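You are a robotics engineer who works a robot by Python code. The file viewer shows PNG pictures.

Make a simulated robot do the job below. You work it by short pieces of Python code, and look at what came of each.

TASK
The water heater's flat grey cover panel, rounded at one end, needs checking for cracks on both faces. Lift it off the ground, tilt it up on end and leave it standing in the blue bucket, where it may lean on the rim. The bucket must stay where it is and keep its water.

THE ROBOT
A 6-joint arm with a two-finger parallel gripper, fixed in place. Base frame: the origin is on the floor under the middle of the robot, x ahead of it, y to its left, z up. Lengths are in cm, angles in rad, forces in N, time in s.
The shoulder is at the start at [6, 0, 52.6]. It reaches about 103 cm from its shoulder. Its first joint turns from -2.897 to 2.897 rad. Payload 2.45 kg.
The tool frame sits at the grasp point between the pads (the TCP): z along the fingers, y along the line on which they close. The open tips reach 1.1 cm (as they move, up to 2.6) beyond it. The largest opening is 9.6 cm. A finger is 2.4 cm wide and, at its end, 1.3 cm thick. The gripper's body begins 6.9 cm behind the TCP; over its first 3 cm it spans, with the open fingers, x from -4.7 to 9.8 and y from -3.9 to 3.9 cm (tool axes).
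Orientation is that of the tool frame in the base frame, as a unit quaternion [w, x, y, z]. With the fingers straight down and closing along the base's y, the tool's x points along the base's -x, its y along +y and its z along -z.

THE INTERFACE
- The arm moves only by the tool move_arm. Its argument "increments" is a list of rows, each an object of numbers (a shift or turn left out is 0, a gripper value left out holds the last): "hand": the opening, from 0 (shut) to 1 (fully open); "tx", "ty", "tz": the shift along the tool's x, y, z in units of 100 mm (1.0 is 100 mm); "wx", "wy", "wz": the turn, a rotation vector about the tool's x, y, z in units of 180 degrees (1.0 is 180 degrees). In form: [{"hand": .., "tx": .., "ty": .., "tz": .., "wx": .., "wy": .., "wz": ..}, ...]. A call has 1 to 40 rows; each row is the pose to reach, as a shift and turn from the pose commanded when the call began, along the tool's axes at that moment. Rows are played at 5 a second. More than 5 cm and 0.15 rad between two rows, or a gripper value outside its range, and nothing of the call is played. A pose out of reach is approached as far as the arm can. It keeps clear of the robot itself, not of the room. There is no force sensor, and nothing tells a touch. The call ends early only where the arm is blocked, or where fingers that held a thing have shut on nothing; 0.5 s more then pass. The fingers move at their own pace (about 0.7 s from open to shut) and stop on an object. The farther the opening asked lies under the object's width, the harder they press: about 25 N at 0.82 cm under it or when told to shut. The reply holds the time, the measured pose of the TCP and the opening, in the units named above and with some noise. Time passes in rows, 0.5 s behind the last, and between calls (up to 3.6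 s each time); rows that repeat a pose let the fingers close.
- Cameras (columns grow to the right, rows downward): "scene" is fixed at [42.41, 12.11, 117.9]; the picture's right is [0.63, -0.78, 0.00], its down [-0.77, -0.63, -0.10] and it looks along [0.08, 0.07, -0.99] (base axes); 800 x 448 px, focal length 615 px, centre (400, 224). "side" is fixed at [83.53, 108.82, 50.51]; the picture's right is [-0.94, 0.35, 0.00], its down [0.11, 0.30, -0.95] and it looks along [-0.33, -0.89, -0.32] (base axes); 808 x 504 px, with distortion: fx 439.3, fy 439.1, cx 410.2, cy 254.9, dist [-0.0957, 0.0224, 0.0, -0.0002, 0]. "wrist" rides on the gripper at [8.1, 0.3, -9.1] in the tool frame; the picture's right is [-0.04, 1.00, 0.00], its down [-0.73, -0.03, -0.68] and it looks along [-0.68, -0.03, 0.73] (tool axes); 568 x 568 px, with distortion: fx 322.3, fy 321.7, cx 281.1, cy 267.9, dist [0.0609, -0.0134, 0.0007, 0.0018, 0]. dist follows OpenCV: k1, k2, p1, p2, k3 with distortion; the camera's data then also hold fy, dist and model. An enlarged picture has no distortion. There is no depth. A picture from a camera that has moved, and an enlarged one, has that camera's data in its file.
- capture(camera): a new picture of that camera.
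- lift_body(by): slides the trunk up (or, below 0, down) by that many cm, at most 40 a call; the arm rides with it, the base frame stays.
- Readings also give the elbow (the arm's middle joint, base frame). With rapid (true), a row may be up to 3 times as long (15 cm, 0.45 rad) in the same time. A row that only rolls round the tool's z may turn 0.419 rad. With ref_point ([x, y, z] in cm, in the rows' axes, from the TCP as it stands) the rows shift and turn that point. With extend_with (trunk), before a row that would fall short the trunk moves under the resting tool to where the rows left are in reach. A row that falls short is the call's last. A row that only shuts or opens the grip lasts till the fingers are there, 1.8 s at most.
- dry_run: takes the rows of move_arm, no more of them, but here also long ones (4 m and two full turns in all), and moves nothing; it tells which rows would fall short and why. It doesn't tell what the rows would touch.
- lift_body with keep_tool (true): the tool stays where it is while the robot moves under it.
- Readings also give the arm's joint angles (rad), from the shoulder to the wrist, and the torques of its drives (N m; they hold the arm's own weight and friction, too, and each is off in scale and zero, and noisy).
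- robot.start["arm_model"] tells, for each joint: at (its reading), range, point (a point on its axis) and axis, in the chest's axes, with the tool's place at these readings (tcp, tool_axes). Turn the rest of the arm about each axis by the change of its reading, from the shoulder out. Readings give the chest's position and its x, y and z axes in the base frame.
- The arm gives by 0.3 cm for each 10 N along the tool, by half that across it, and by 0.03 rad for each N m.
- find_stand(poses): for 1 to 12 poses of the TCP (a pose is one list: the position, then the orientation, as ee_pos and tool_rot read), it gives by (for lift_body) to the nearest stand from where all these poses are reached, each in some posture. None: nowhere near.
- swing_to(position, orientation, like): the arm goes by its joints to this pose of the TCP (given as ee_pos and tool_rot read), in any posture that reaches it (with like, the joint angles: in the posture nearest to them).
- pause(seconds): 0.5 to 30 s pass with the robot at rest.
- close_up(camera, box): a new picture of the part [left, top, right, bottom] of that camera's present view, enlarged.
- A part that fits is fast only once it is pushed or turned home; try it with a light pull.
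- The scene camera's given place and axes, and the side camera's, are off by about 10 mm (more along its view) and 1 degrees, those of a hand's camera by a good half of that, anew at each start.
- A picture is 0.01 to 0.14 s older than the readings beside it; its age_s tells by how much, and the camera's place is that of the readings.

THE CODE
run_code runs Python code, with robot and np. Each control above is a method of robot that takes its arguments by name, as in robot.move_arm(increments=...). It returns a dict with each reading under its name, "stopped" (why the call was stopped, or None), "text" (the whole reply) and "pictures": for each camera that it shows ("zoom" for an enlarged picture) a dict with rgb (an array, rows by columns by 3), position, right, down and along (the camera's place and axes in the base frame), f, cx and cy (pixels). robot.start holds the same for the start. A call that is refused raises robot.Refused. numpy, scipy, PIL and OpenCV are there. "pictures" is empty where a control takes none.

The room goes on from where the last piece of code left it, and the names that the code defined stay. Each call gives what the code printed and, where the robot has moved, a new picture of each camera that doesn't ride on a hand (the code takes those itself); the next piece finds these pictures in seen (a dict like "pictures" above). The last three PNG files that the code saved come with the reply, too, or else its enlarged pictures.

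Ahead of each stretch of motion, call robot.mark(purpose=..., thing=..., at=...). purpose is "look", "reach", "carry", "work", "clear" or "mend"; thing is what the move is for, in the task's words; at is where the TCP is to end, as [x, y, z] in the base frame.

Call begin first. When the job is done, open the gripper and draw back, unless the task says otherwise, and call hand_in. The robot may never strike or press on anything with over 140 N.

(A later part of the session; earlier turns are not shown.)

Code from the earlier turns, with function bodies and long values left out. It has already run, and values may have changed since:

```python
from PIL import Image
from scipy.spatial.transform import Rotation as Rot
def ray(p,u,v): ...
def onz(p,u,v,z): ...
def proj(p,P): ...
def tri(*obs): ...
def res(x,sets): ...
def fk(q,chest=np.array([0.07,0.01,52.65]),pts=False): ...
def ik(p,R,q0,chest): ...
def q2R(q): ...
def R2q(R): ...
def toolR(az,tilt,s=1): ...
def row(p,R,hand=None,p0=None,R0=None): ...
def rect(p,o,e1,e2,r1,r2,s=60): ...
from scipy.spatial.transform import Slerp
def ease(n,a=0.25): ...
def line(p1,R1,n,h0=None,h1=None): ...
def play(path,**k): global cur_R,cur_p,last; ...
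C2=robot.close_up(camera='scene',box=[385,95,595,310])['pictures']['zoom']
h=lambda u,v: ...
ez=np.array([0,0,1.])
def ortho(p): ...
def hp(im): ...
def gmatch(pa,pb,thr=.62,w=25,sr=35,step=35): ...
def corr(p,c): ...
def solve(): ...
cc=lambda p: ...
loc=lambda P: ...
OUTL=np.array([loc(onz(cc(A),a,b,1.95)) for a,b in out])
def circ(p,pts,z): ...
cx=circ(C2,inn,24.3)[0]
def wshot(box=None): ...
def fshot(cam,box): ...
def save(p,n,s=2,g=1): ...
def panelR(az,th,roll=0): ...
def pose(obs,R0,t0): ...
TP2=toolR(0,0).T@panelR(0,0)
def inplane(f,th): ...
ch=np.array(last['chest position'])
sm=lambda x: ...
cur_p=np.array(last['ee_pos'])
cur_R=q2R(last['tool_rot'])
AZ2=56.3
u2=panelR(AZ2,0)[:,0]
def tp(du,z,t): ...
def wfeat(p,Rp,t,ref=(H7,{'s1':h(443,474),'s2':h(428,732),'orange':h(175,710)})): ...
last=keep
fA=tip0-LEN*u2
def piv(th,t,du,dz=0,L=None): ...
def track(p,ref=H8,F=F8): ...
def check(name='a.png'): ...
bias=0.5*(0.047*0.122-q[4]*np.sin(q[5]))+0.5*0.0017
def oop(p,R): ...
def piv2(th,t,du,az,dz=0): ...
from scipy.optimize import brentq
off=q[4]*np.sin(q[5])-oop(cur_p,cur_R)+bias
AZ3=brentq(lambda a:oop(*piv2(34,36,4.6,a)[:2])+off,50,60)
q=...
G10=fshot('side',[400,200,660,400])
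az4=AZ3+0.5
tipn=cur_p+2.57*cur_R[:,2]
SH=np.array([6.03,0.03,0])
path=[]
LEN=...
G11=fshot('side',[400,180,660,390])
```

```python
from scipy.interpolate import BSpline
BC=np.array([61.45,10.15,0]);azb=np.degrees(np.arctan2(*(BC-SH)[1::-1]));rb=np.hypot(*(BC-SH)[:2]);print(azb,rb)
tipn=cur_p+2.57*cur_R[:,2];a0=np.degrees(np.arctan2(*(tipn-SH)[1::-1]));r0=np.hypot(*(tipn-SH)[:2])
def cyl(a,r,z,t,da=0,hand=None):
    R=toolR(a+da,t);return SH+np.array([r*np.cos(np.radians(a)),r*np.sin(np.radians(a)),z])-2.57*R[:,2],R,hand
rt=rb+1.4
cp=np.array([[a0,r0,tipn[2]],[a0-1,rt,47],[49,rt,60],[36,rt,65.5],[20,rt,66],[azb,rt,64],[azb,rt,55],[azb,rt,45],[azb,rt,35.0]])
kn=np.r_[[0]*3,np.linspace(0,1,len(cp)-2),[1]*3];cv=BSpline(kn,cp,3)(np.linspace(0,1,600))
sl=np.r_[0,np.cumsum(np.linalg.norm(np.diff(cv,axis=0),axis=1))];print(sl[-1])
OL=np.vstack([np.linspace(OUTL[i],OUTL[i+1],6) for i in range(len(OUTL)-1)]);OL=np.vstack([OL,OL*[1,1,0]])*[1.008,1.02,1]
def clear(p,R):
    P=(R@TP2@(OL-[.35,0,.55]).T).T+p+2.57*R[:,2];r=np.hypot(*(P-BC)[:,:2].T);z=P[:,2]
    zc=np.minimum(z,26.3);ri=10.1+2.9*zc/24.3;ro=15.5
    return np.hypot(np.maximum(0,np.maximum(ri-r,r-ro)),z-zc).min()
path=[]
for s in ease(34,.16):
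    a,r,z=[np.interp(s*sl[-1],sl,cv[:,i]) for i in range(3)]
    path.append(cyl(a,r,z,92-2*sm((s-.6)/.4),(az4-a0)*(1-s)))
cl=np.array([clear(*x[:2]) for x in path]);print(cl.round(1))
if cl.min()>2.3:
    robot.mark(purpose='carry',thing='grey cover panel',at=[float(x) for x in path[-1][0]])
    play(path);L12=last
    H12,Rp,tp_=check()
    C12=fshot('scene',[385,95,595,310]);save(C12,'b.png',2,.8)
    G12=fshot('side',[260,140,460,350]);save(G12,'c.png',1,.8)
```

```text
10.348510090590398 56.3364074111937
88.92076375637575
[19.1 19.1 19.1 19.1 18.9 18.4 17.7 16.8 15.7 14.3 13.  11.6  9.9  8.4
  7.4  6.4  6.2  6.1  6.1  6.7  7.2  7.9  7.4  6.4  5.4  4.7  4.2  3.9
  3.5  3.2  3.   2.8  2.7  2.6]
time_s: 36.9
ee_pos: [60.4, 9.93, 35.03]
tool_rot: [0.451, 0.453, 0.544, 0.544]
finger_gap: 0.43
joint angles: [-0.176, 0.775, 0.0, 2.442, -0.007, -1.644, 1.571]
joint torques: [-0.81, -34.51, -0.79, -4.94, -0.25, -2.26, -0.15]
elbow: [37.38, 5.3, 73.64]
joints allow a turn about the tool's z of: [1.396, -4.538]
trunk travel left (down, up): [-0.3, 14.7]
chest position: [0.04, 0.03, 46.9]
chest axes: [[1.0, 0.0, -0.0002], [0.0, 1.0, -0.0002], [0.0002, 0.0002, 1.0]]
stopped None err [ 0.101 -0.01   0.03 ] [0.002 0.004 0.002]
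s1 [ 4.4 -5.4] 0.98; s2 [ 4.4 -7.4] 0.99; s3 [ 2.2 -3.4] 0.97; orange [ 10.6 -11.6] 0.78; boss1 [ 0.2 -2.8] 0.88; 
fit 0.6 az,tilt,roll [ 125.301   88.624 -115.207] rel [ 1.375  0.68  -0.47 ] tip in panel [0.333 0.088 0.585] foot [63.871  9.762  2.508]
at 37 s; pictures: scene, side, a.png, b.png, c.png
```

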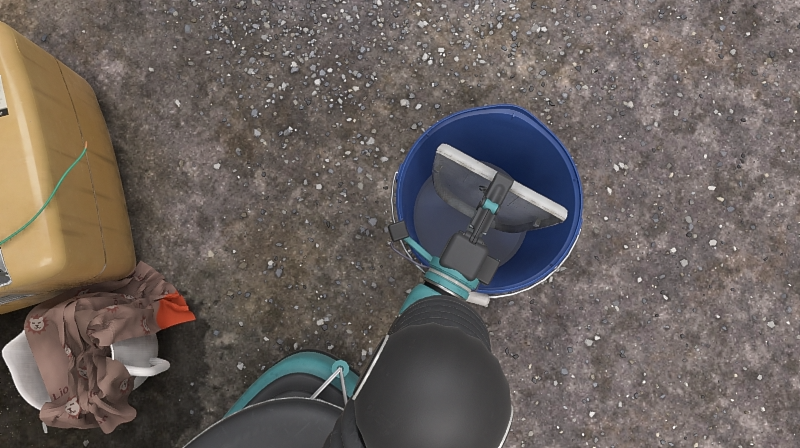

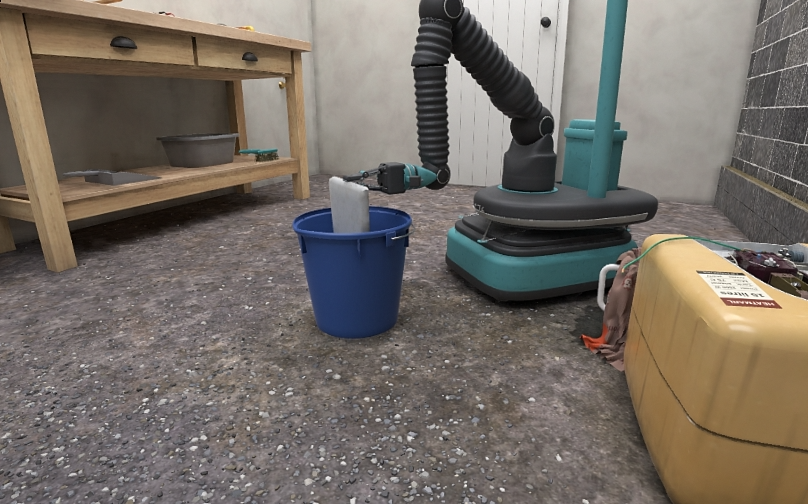

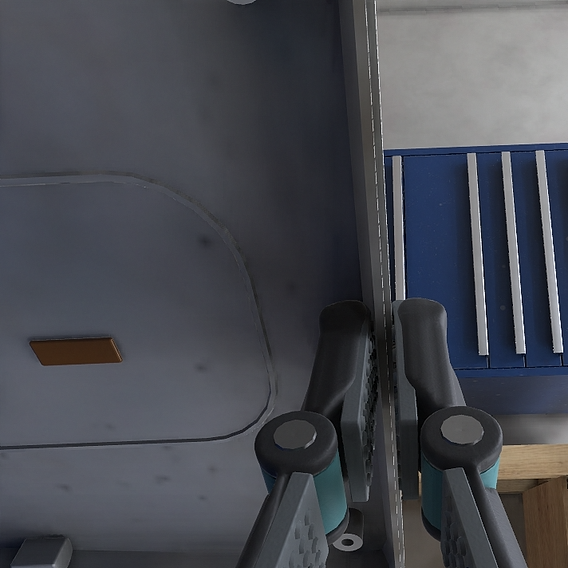

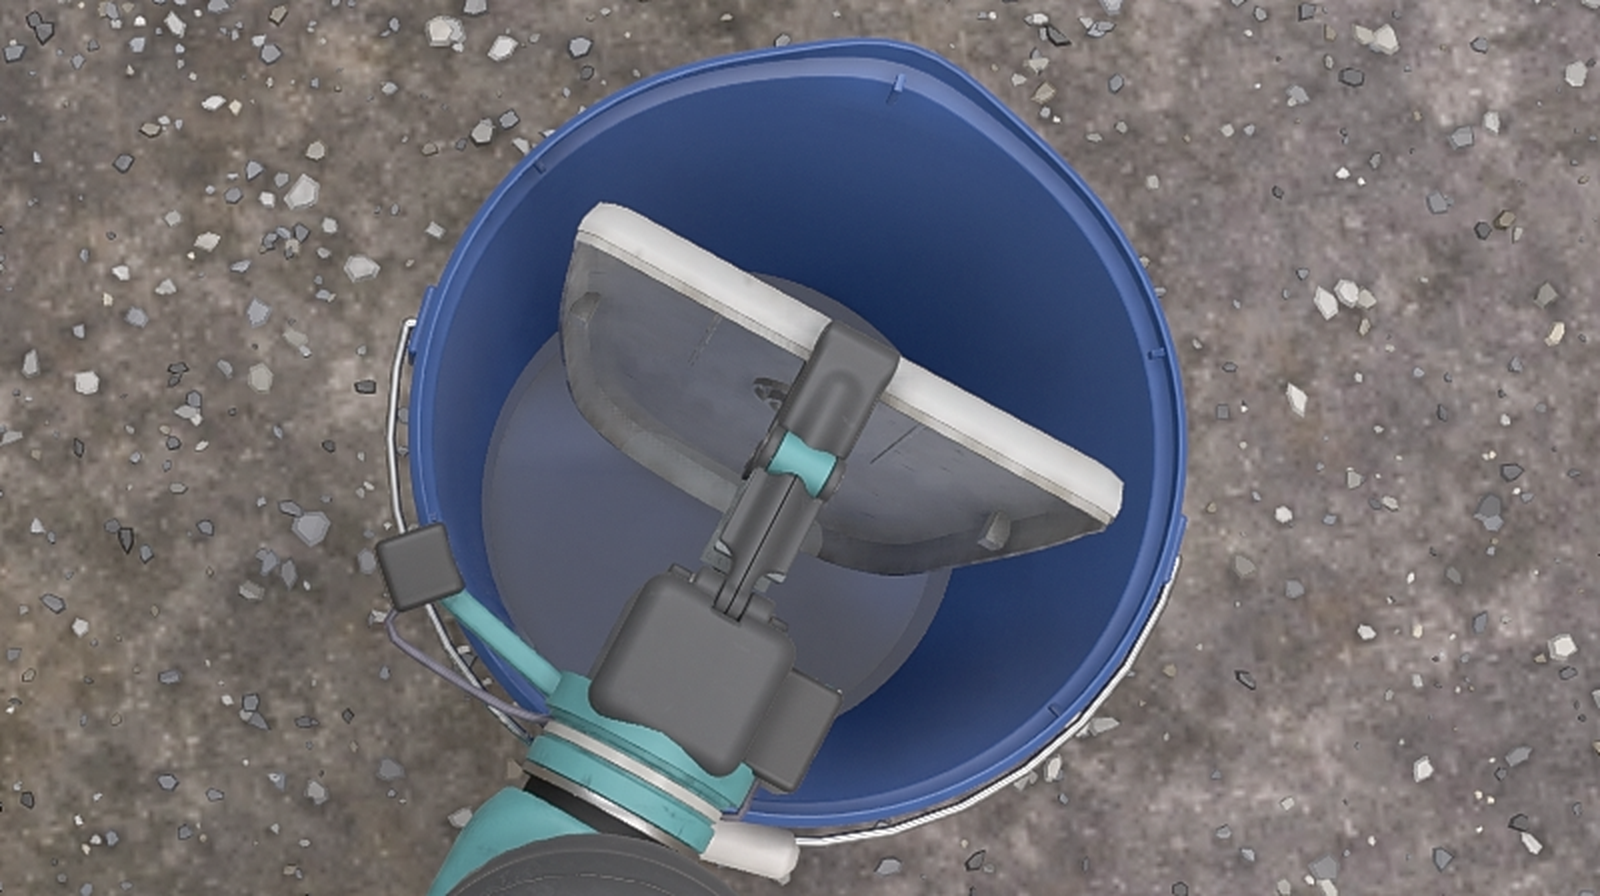

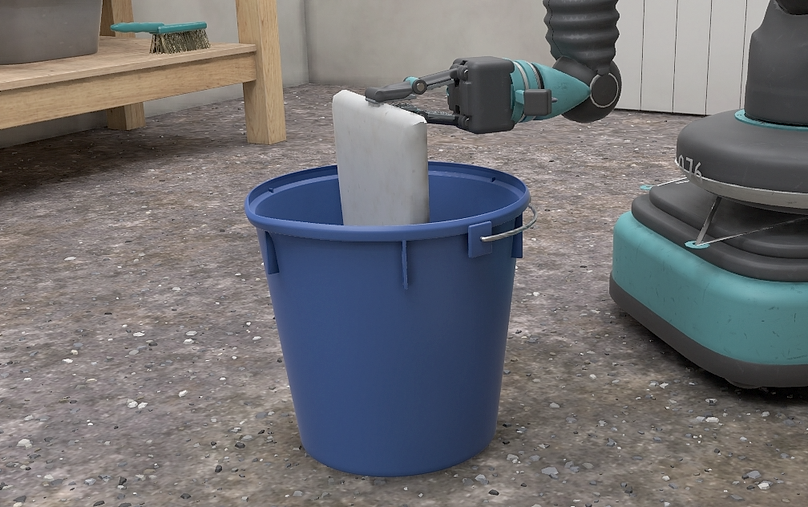

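```python
path=[]
for s in ease(11,.35):
    th=90-14.7*s;zf=1.65-1.1*sm(s/.6)
    path.append(cyl(azb,rt+33.2*np.cos(np.radians(th)),zf+33.35*np.sin(np.radians(th)),th+0.5*s))
print(clear(*path[-1][:2]))
robot.mark(purpose='carry',thing='grey cover panel',at=[float(x) for x in path[-1][0]])
play(path);L13=last
H13,Rp,tp_=check()
C13=fshot('scene',[385,95,595,310]);save(C13,'b.png',2,.8)
G13=fshot('side',[280,165,420,260]);save(G13,'c.png',2,.8)
```

```text
0.10526589354986982
time_s: 39.6
ee_pos: [68.66, 11.44, 33.41]
tool_rot: [0.391, 0.504, 0.608, 0.473]
finger_gap: 0.43
joint angles: [-0.176, 0.714, 0.0, 2.215, -0.01, -1.108, 1.574]
joint torques: [-1.24, -36.51, -0.6, -8.61, -0.17, -2.17, -0.09]
elbow: [35.69, 5.36, 75.39]
joints allow a turn about the tool's z of: [1.396, -4.538]
trunk travel left (down, up): [-0.3, 14.7]
chest position: [0.04, 0.03, 46.9]
chest axes: [[1.0, -0.0001, -0.0001], [0.0001, 1.0, -0.0001], [0.0001, 0.0001, 1.0]]
stopped None err [-0.004 -0.027 -0.029] [ 0.002  0.007 -0.   ]
s1 [ 4.4 -5.2] 0.99; s2 [ 4.4 -7.4] 1.0; s3 [ 2.4 -3.6] 0.96; orange [ 11.4 -11.6] 0.8; boss1 [ 0.4 -2.8] 0.9; 
fit 0.7 az,tilt,roll [16.131 76.384 -5.775] rel [ 1.34   0.741 -0.575] tip in panel [0.401 0.047 0.77 ] foot [64.384  9.842  0.935]
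at 40 s; pictures: scene, side, a.png, b.png, c.png
```

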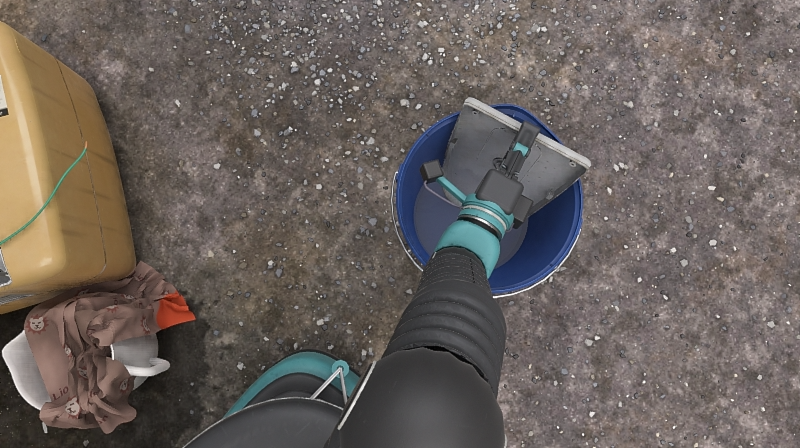

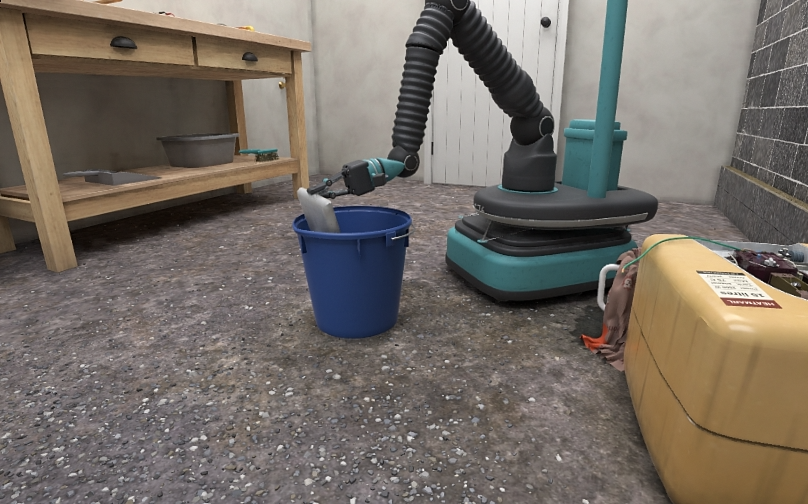

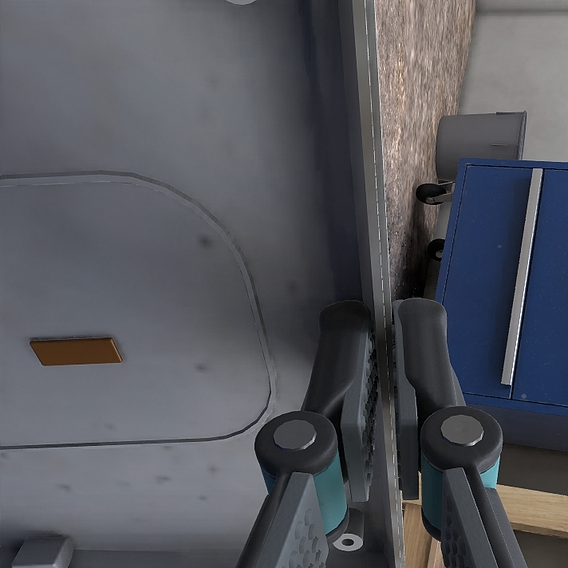

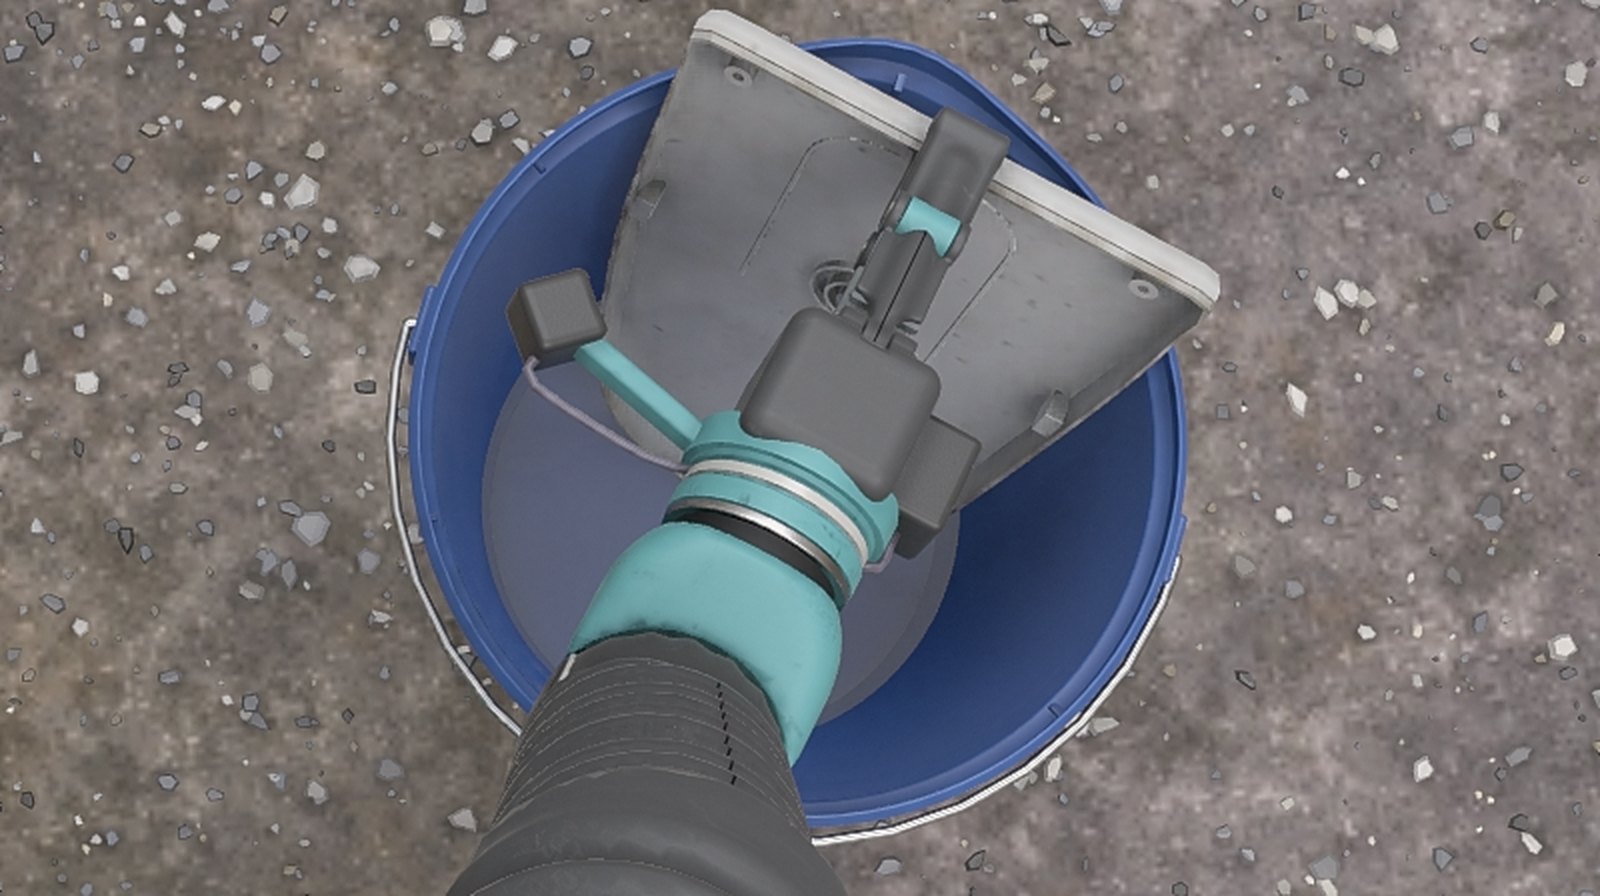

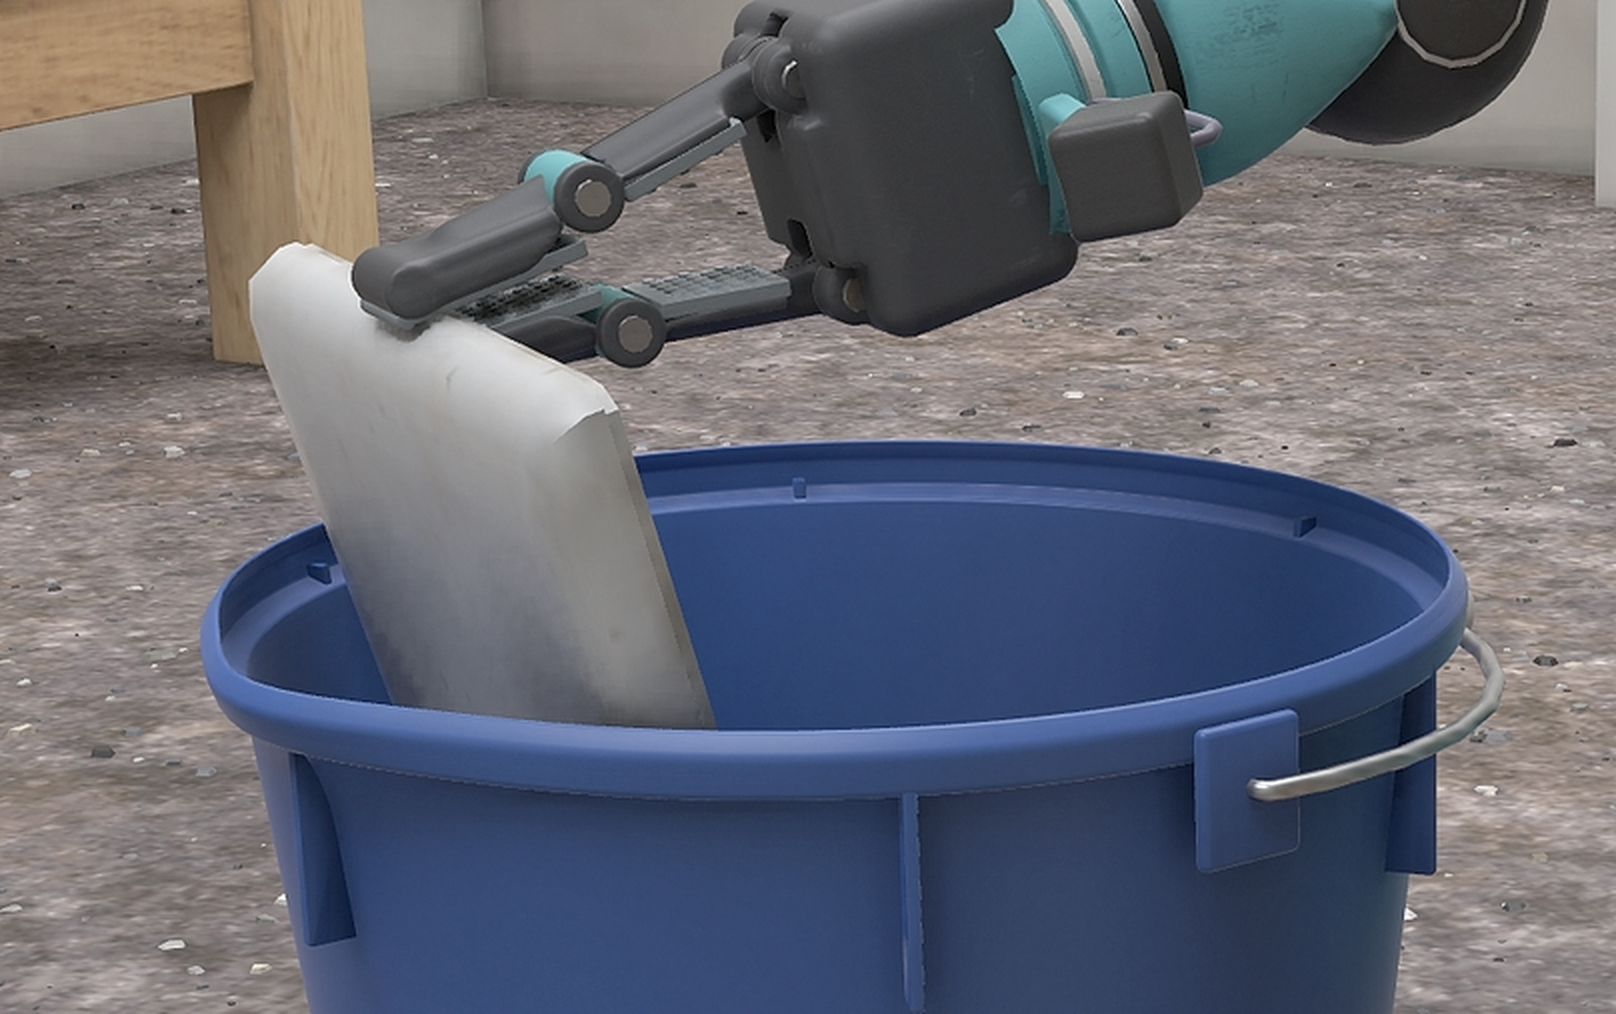

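```python
Rp,tp_=pose(track(H13)+[('boss2',C13,*h(737,75)),('boss1',C13,*h(1143,290))],Rp,tp_)
for a in ([-8.3,9.75,1.6],[-8.3,-9.75,1.6],[-8.3,9.45,.45],[-8.3,-9.45,.45]):
    P=Rp@np.array(a)+tp_;print(P,np.hypot(P[0]-cx[0],P[1]-cx[1]))
th=74.4
p,R,_=cyl(azb+0.1,rt+33.2*np.cos(np.radians(th)),0.2+33.35*np.sin(np.radians(th)),th+0.5)
robot.mark(purpose='carry',thing='grey cover panel',at=[float(x) for x in p])
play(line(p,R,3));L14=last
H14,Rp,tp_=check()
C14=fshot('scene',[385,95,595,310]);save(C14,'b.png',2,.8)
```

```text
s1 [ 4.4 -5.2] 0.99; s2 [ 4.4 -7.4] 1.0; s3 [ 2.4 -3.6] 0.96; orange [ 11.4 -11.6] 0.8; boss1 [ 0.4 -2.8] 0.9; 
fit 1.5 az,tilt,roll [16.024 76.095 -5.882] rel [ 1.341  0.451 -0.786] tip in panel [0.397 0.037 0.796] foot [64.25   9.824  0.968]
[66.59  20.747 24.286] 11.730715454461425
[70.08   1.567 24.766] 12.020300771080166
[67.744 20.645 24.018] 12.174944888375617
[71.126  2.056 24.484] 12.455982353985485
time_s: 40.6
ee_pos: [69.13, 11.36, 33.15]
tool_rot: [0.388, 0.507, 0.613, 0.465]
finger_gap: 0.48
joint angles: [-0.178, 0.717, 0.0, 2.201, -0.009, -1.08, 1.569]
joint torques: [-2.79, -35.68, -0.62, -9.06, -0.64, -2.22, 0.06]
elbow: [35.86, 5.3, 75.45]
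joints allow a turn about the tool's z of: [1.396, -4.538]
trunk travel left (down, up): [-0.3, 14.7]
chest position: [0.03, 0.03, 46.91]
chest axes: [[1.0, -0.0005, 0.0], [0.0005, 1.0, -0.0001], [0.0, 0.0001, 1.0]]
stopped None err [-0.019 -0.31   0.159] [ 0.006  0.002 -0.005]
s1 [ 1.8 -1.6] 0.99; s2 [ 2.6 -3.4] 1.0; s3 [ 0.4 -1.8] 0.95; orange [ 6.4 -4.8] 0.87; boss1 [ 1.6 -2.6] 0.95; 
fit 0.6 az,tilt,roll [16.135 73.444 -5.51 ] rel [ 1.337 -1.046 -0.14 ] tip in panel [ 0.452 -0.109  0.695] foot [63.169  9.439  0.996]
at 41 s; pictures: scene, side, a.png, b.png
```

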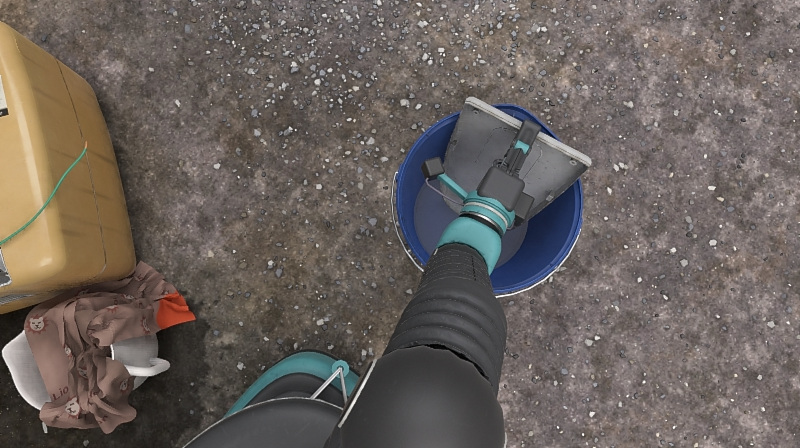

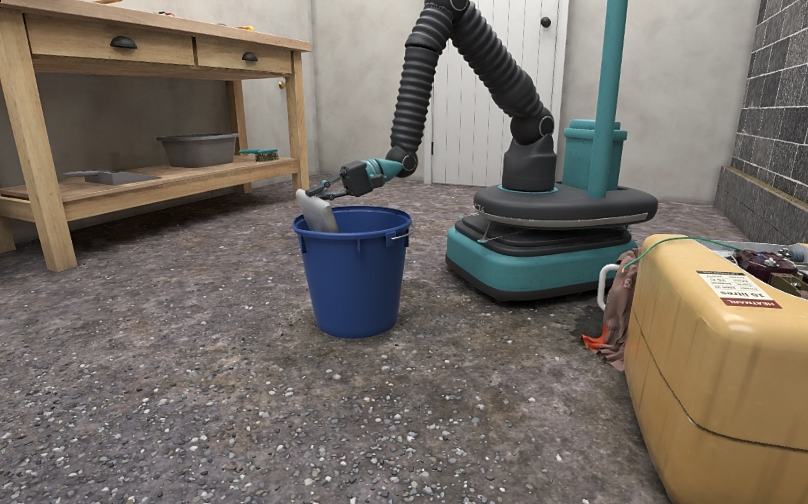

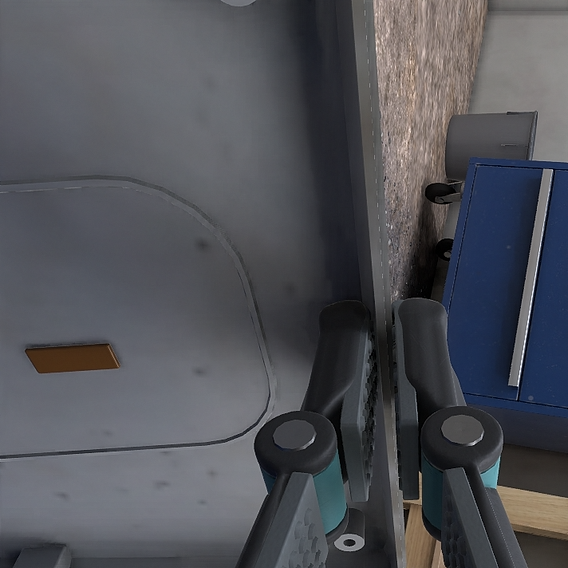

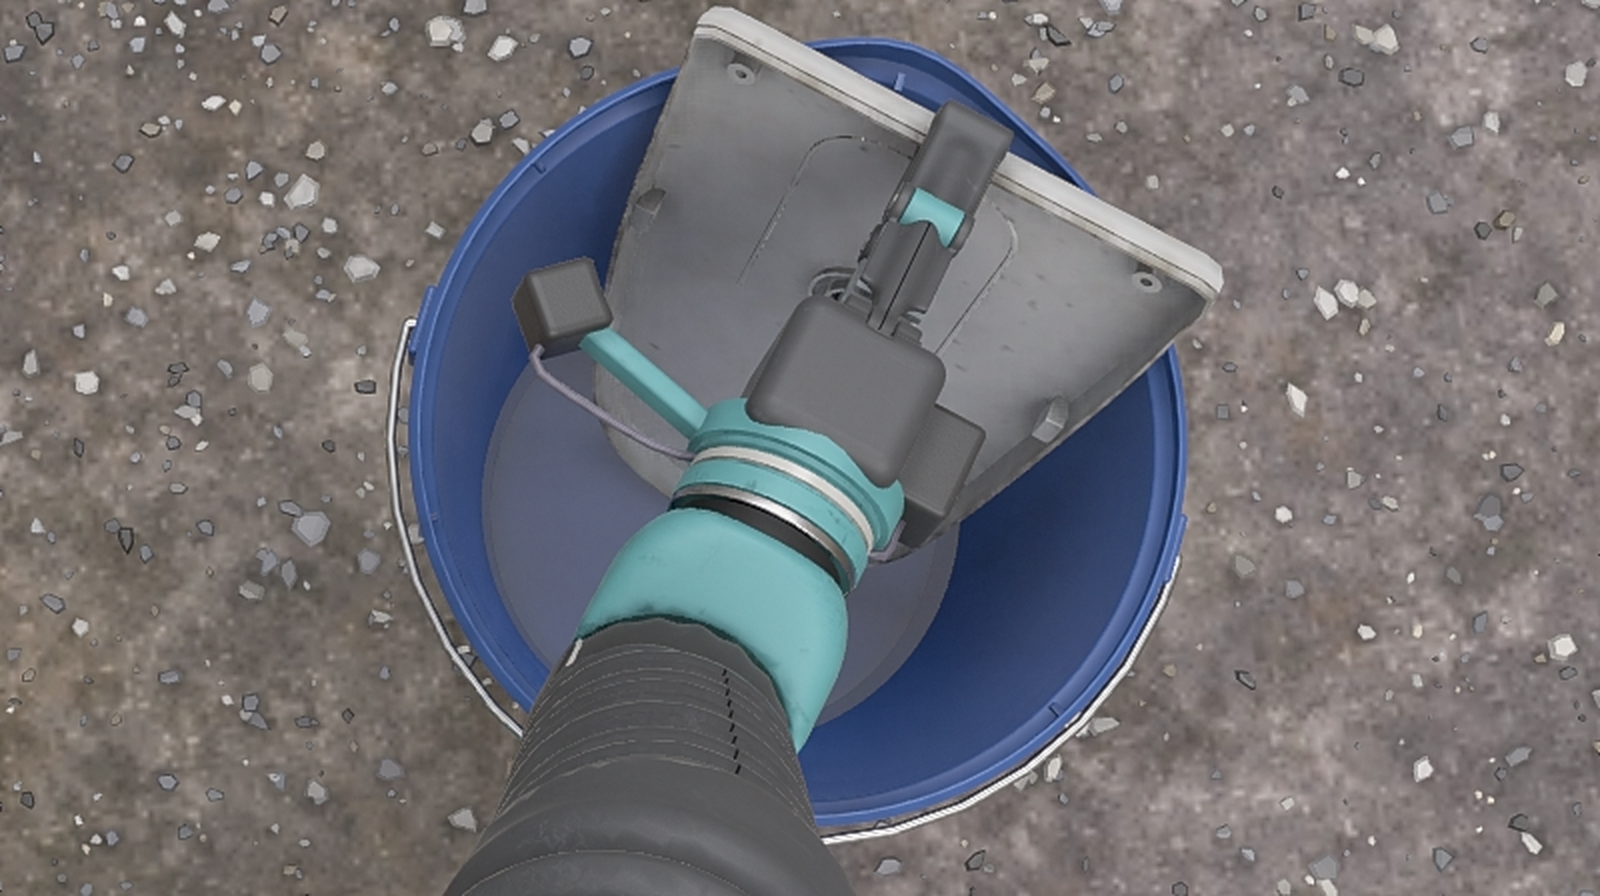

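```python
pe=cur_p-11*cur_R[:,2]+9*ez;ctrl=cur_p-8*cur_R[:,2]
path=[(cur_p,cur_R,0.2)]
for s in ease(10,.35):
    path.append(((1-s)**2*cur_p+2*s*(1-s)*ctrl+s*s*pe,cur_R,float(min(1,0.3+1.0*s))))
robot.mark(purpose='clear',thing='grey cover panel',at=[float(x) for x in pe])
play(path)
C15=fshot('scene',[385,80,615,310]);save(C15,'b.png',2,.8)
G15=fshot('side',[260,130,460,350]);save(G15,'c.png',1,.8)
H15=wshot();save(H15,'a.png',2)
```

```text
time_s: 43.5
ee_pos: [58.71, 9.53, 44.96]
tool_rot: [0.389, 0.508, 0.611, 0.466]
finger_gap: 9.57
joint angles: [-0.18, 0.286, 0.0, 2.513, -0.002, -0.965, 1.571]
joint torques: [-0.68, -22.88, -0.3, -8.59, -0.26, -1.64, -0.11]
elbow: [21.68, 2.56, 85.51]
joints allow a turn about the tool's z of: [1.396, -4.538]
trunk travel left (down, up): [-0.3, 14.7]
chest position: [0.03, 0.03, 46.91]
chest axes: [[1.0, 0.0, 0.0], [0.0, 1.0, -0.0001], [0.0, 0.0001, 1.0]]
stopped None err [ 0.005 -0.214  0.103] [ 0.003 -0.001 -0.002]
at 44 s; pictures: scene, side, b.png, c.png, a.png
```

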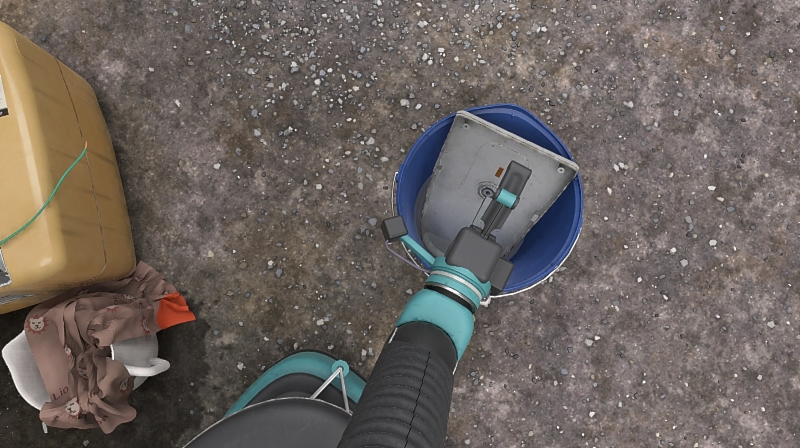

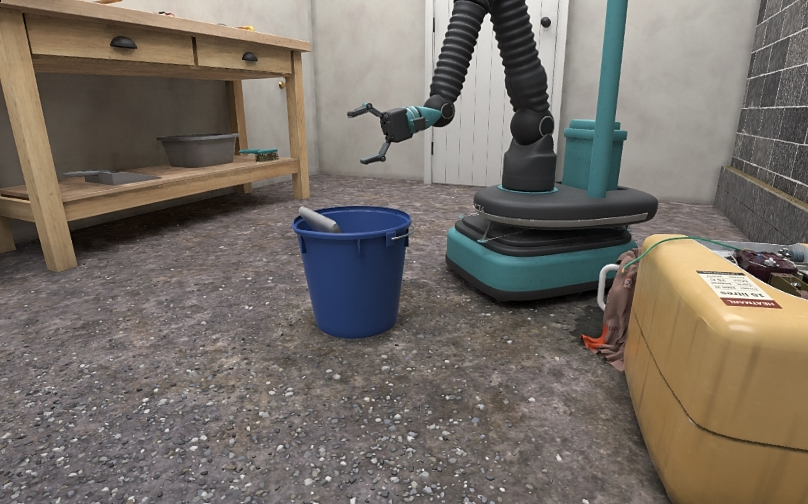

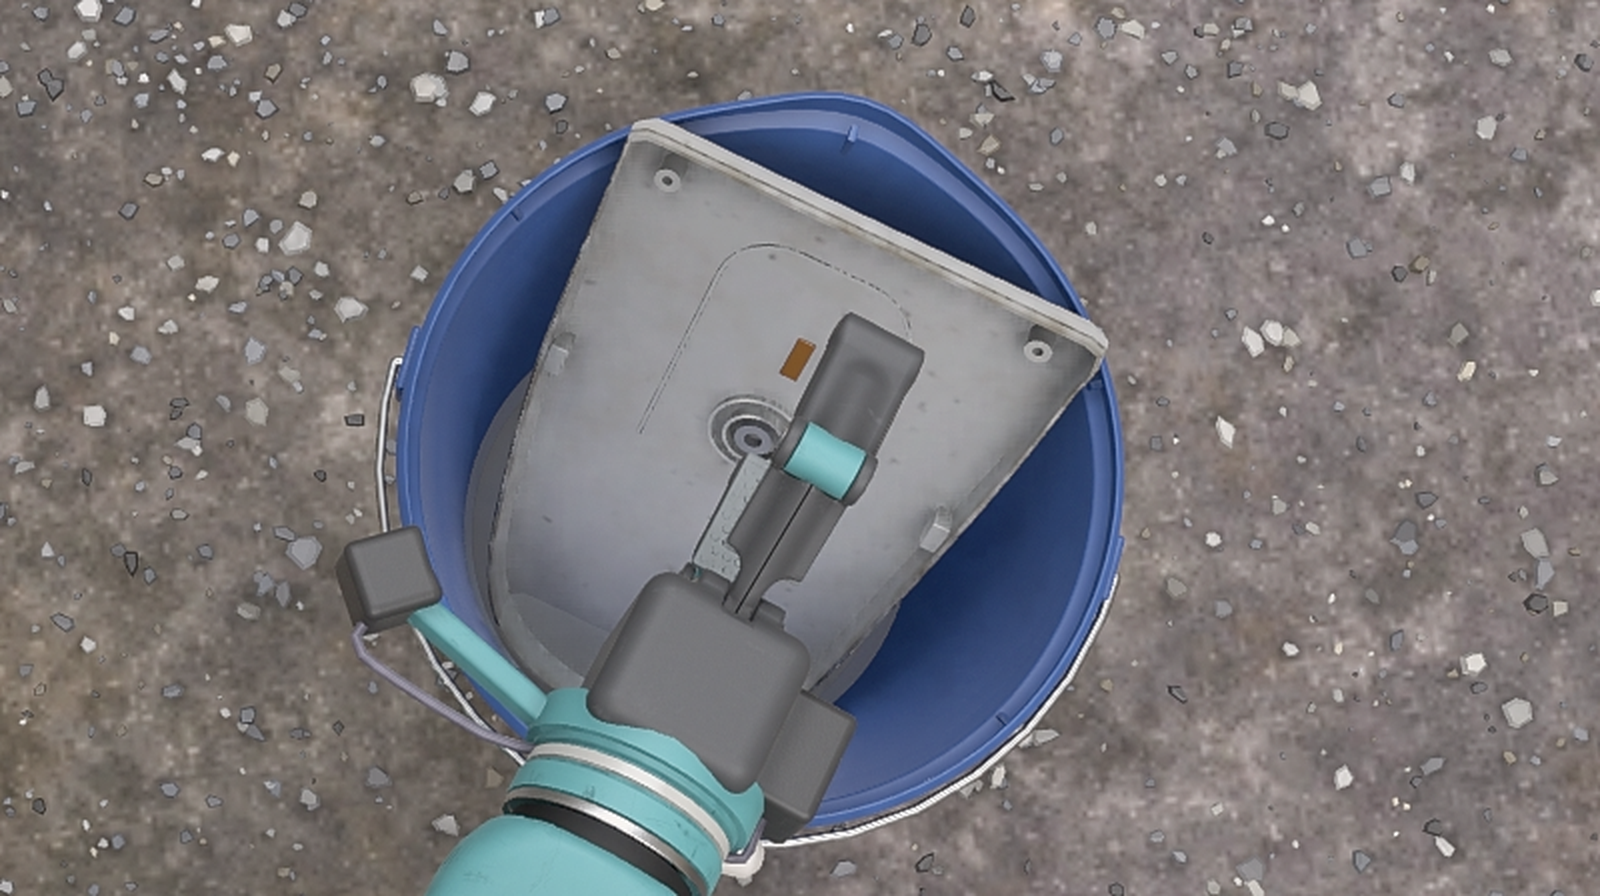

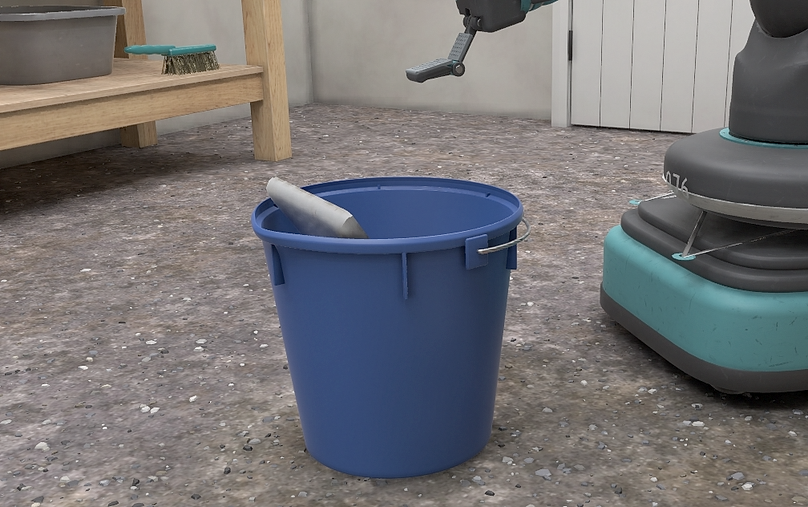

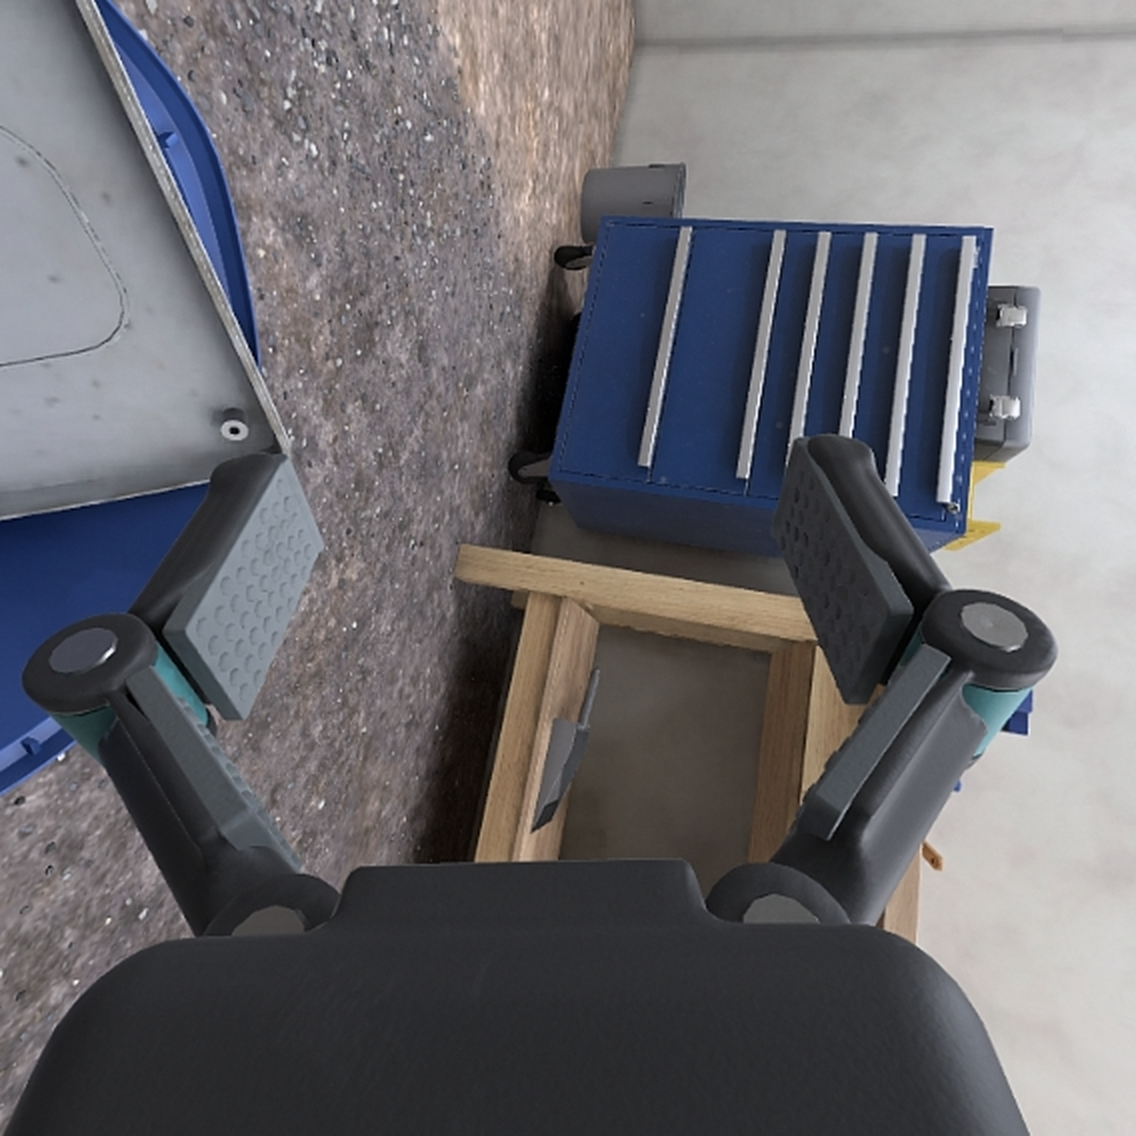

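```python
Rp,tp_=pose([('boss2',C15,*h(667,181)),('boss1',C15,*h(1037,351)),('ctr',C15,*h(753,440)),('orange',C15,*h(798,359)),('s1',C15,*h(772,257)),('boss1',H15,*h(234,430)),('s2',H15,*h(55,273))],panelR(12,58),np.array([71,12,28.]))
print('lean',np.degrees(np.arccos(Rp[2,0])),'top',tp_, 'foot',Rp@np.array([-32.8,0,.3])+tp_,Rp@np.array([-32.8,0,1.9])+tp_)
C16=fshot('scene',[385,95,595,310])
Image.fromarray(np.hstack([C2['rgb'][:,170:630],C16['rgb'][:,170:630]])).resize((1840,896),Image.LANCZOS).save('a.png')
G16=fshot('side',[280,180,420,265]);save(G16,'b.png',2,.8)
```

```text
fit 1.8 az,tilt,roll [12.861 57.531  0.017] rel [  1.267 -17.196   2.497] tip in panel [ 8.386 -0.118 17.473] foot [54.169  8.51   0.717]
lean 32.46935296876371 top [71.104 12.377 27.829] foot [53.69   8.401  0.318] [52.374  8.1    1.177]
at 44 s; pictures: a.png, b.png
```

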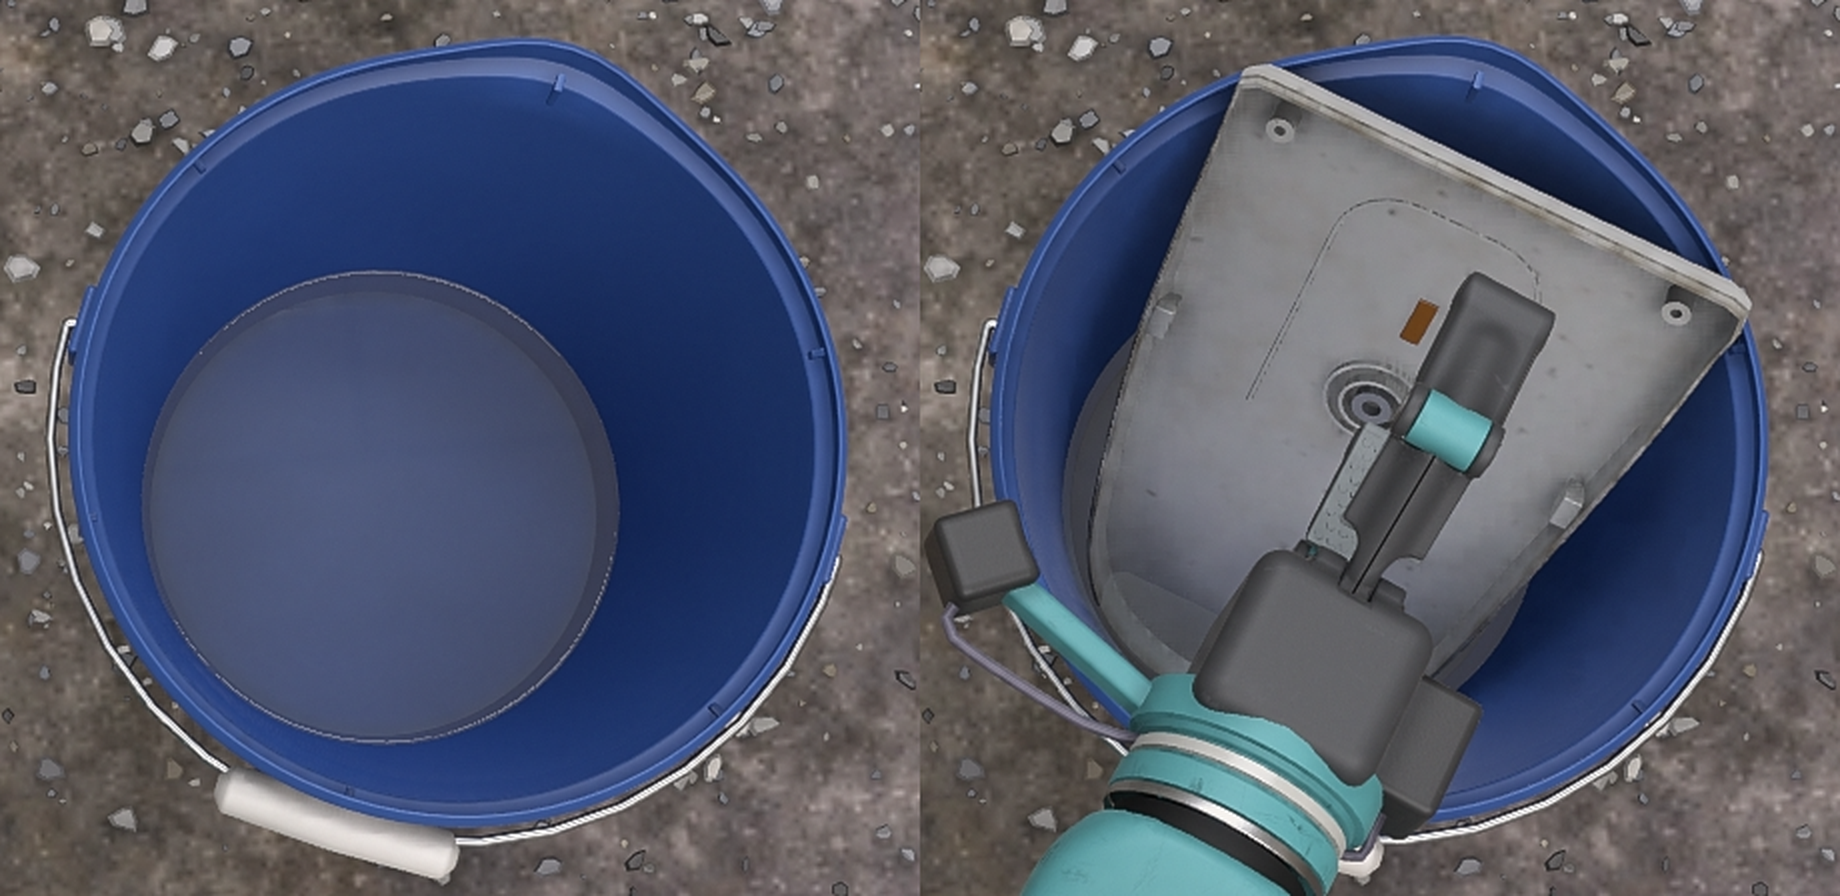

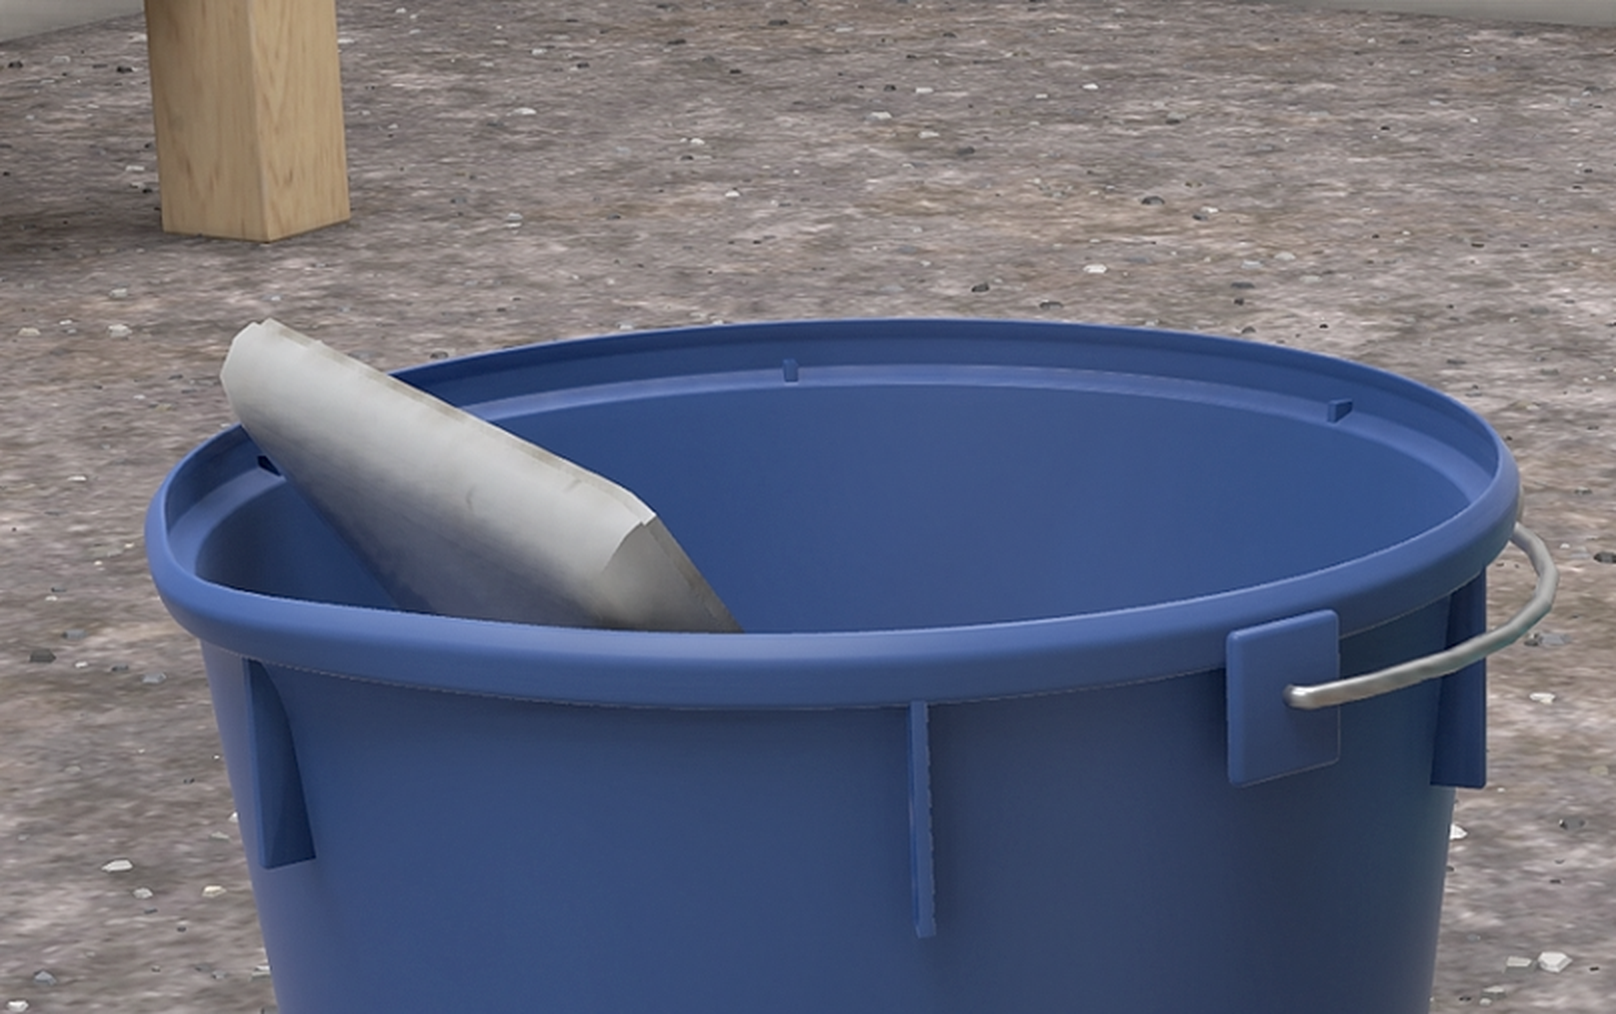

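```python
REL=panelR(1.1,0.3,-0.4)
Rg=Rp@REL.T@TP2.T;print(Rg,np.degrees(np.arctan2(Rg[1,2],Rg[0,2])),np.degrees(np.arccos(-Rg[2,2])))
tipg=Rp@np.array([0.36,0,1.15])+tp_;pa=tipg-2.57*Rg[:,2];ctrl=pa-6*Rg[:,2]
sl_=Slerp([0,1],Rot.from_matrix([cur_R,Rg]));path=[]
for s in ease(12,.35):
    path.append(((1-s)**2*cur_p+2*s*(1-s)*ctrl+s*s*pa,sl_(min(1,s*1.1)).as_matrix(),float(max(.2,0.9-1.1*s))))
robot.mark(purpose='mend',thing='grey cover panel',at=[float(x) for x in pa])
play(path);L17=last
H17=wshot([40,20,380,360]);save(H17,'a.png',2)
Rp2,tp2=pose(track(H17),Rp,tp_)
G17=fshot('side',[280,165,420,260]);save(G17,'c.png',1,.8)
```

```text
[[-0.218  0.532  0.818]
 [ 0.976  0.102  0.194]
 [ 0.02   0.841 -0.541]] 13.356828074504104 57.23161730433714
time_s: 46.2
ee_pos: [68.21, 11.62, 30.08]
tool_rot: [0.292, 0.553, 0.682, 0.38]
finger_gap: 1.92
joint angles: [-0.164, 0.658, 0.0, 2.157, -0.093, -0.672, 1.63]
joint torques: [-1.16, -35.49, -0.55, -8.67, -0.04, -1.62, -0.22]
elbow: [34.07, 4.83, 77.31]
joints allow a turn about the tool's z of: [1.396, -4.538]
trunk travel left (down, up): [-0.3, 14.7]
chest position: [0.03, 0.03, 46.9]
chest axes: [[1.0, 0.0, -0.0001], [0.0, 1.0, -0.0001], [0.0001, 0.0001, 1.0]]
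stopped None err [-0.034 -0.084 -0.061] [-0.     0.001  0.002]
s1 [ -1.8 -15.4] 0.99; s2 [  2.  -20.4] 0.96; s3 [ -6.6 -17.6] 0.98; orange [  9.4 -20.4] 0.61; boss1 [-0.2  3.6] 0.41; 
fit 0.4 az,tilt,roll [13.542 55.198 -0.883] rel [ 1.565 -2.054 -0.783] tip in panel [0.583 0.107 1.615] foot [53.361  7.904  0.907]
at 46 s; pictures: scene, side, a.png, c.png
```

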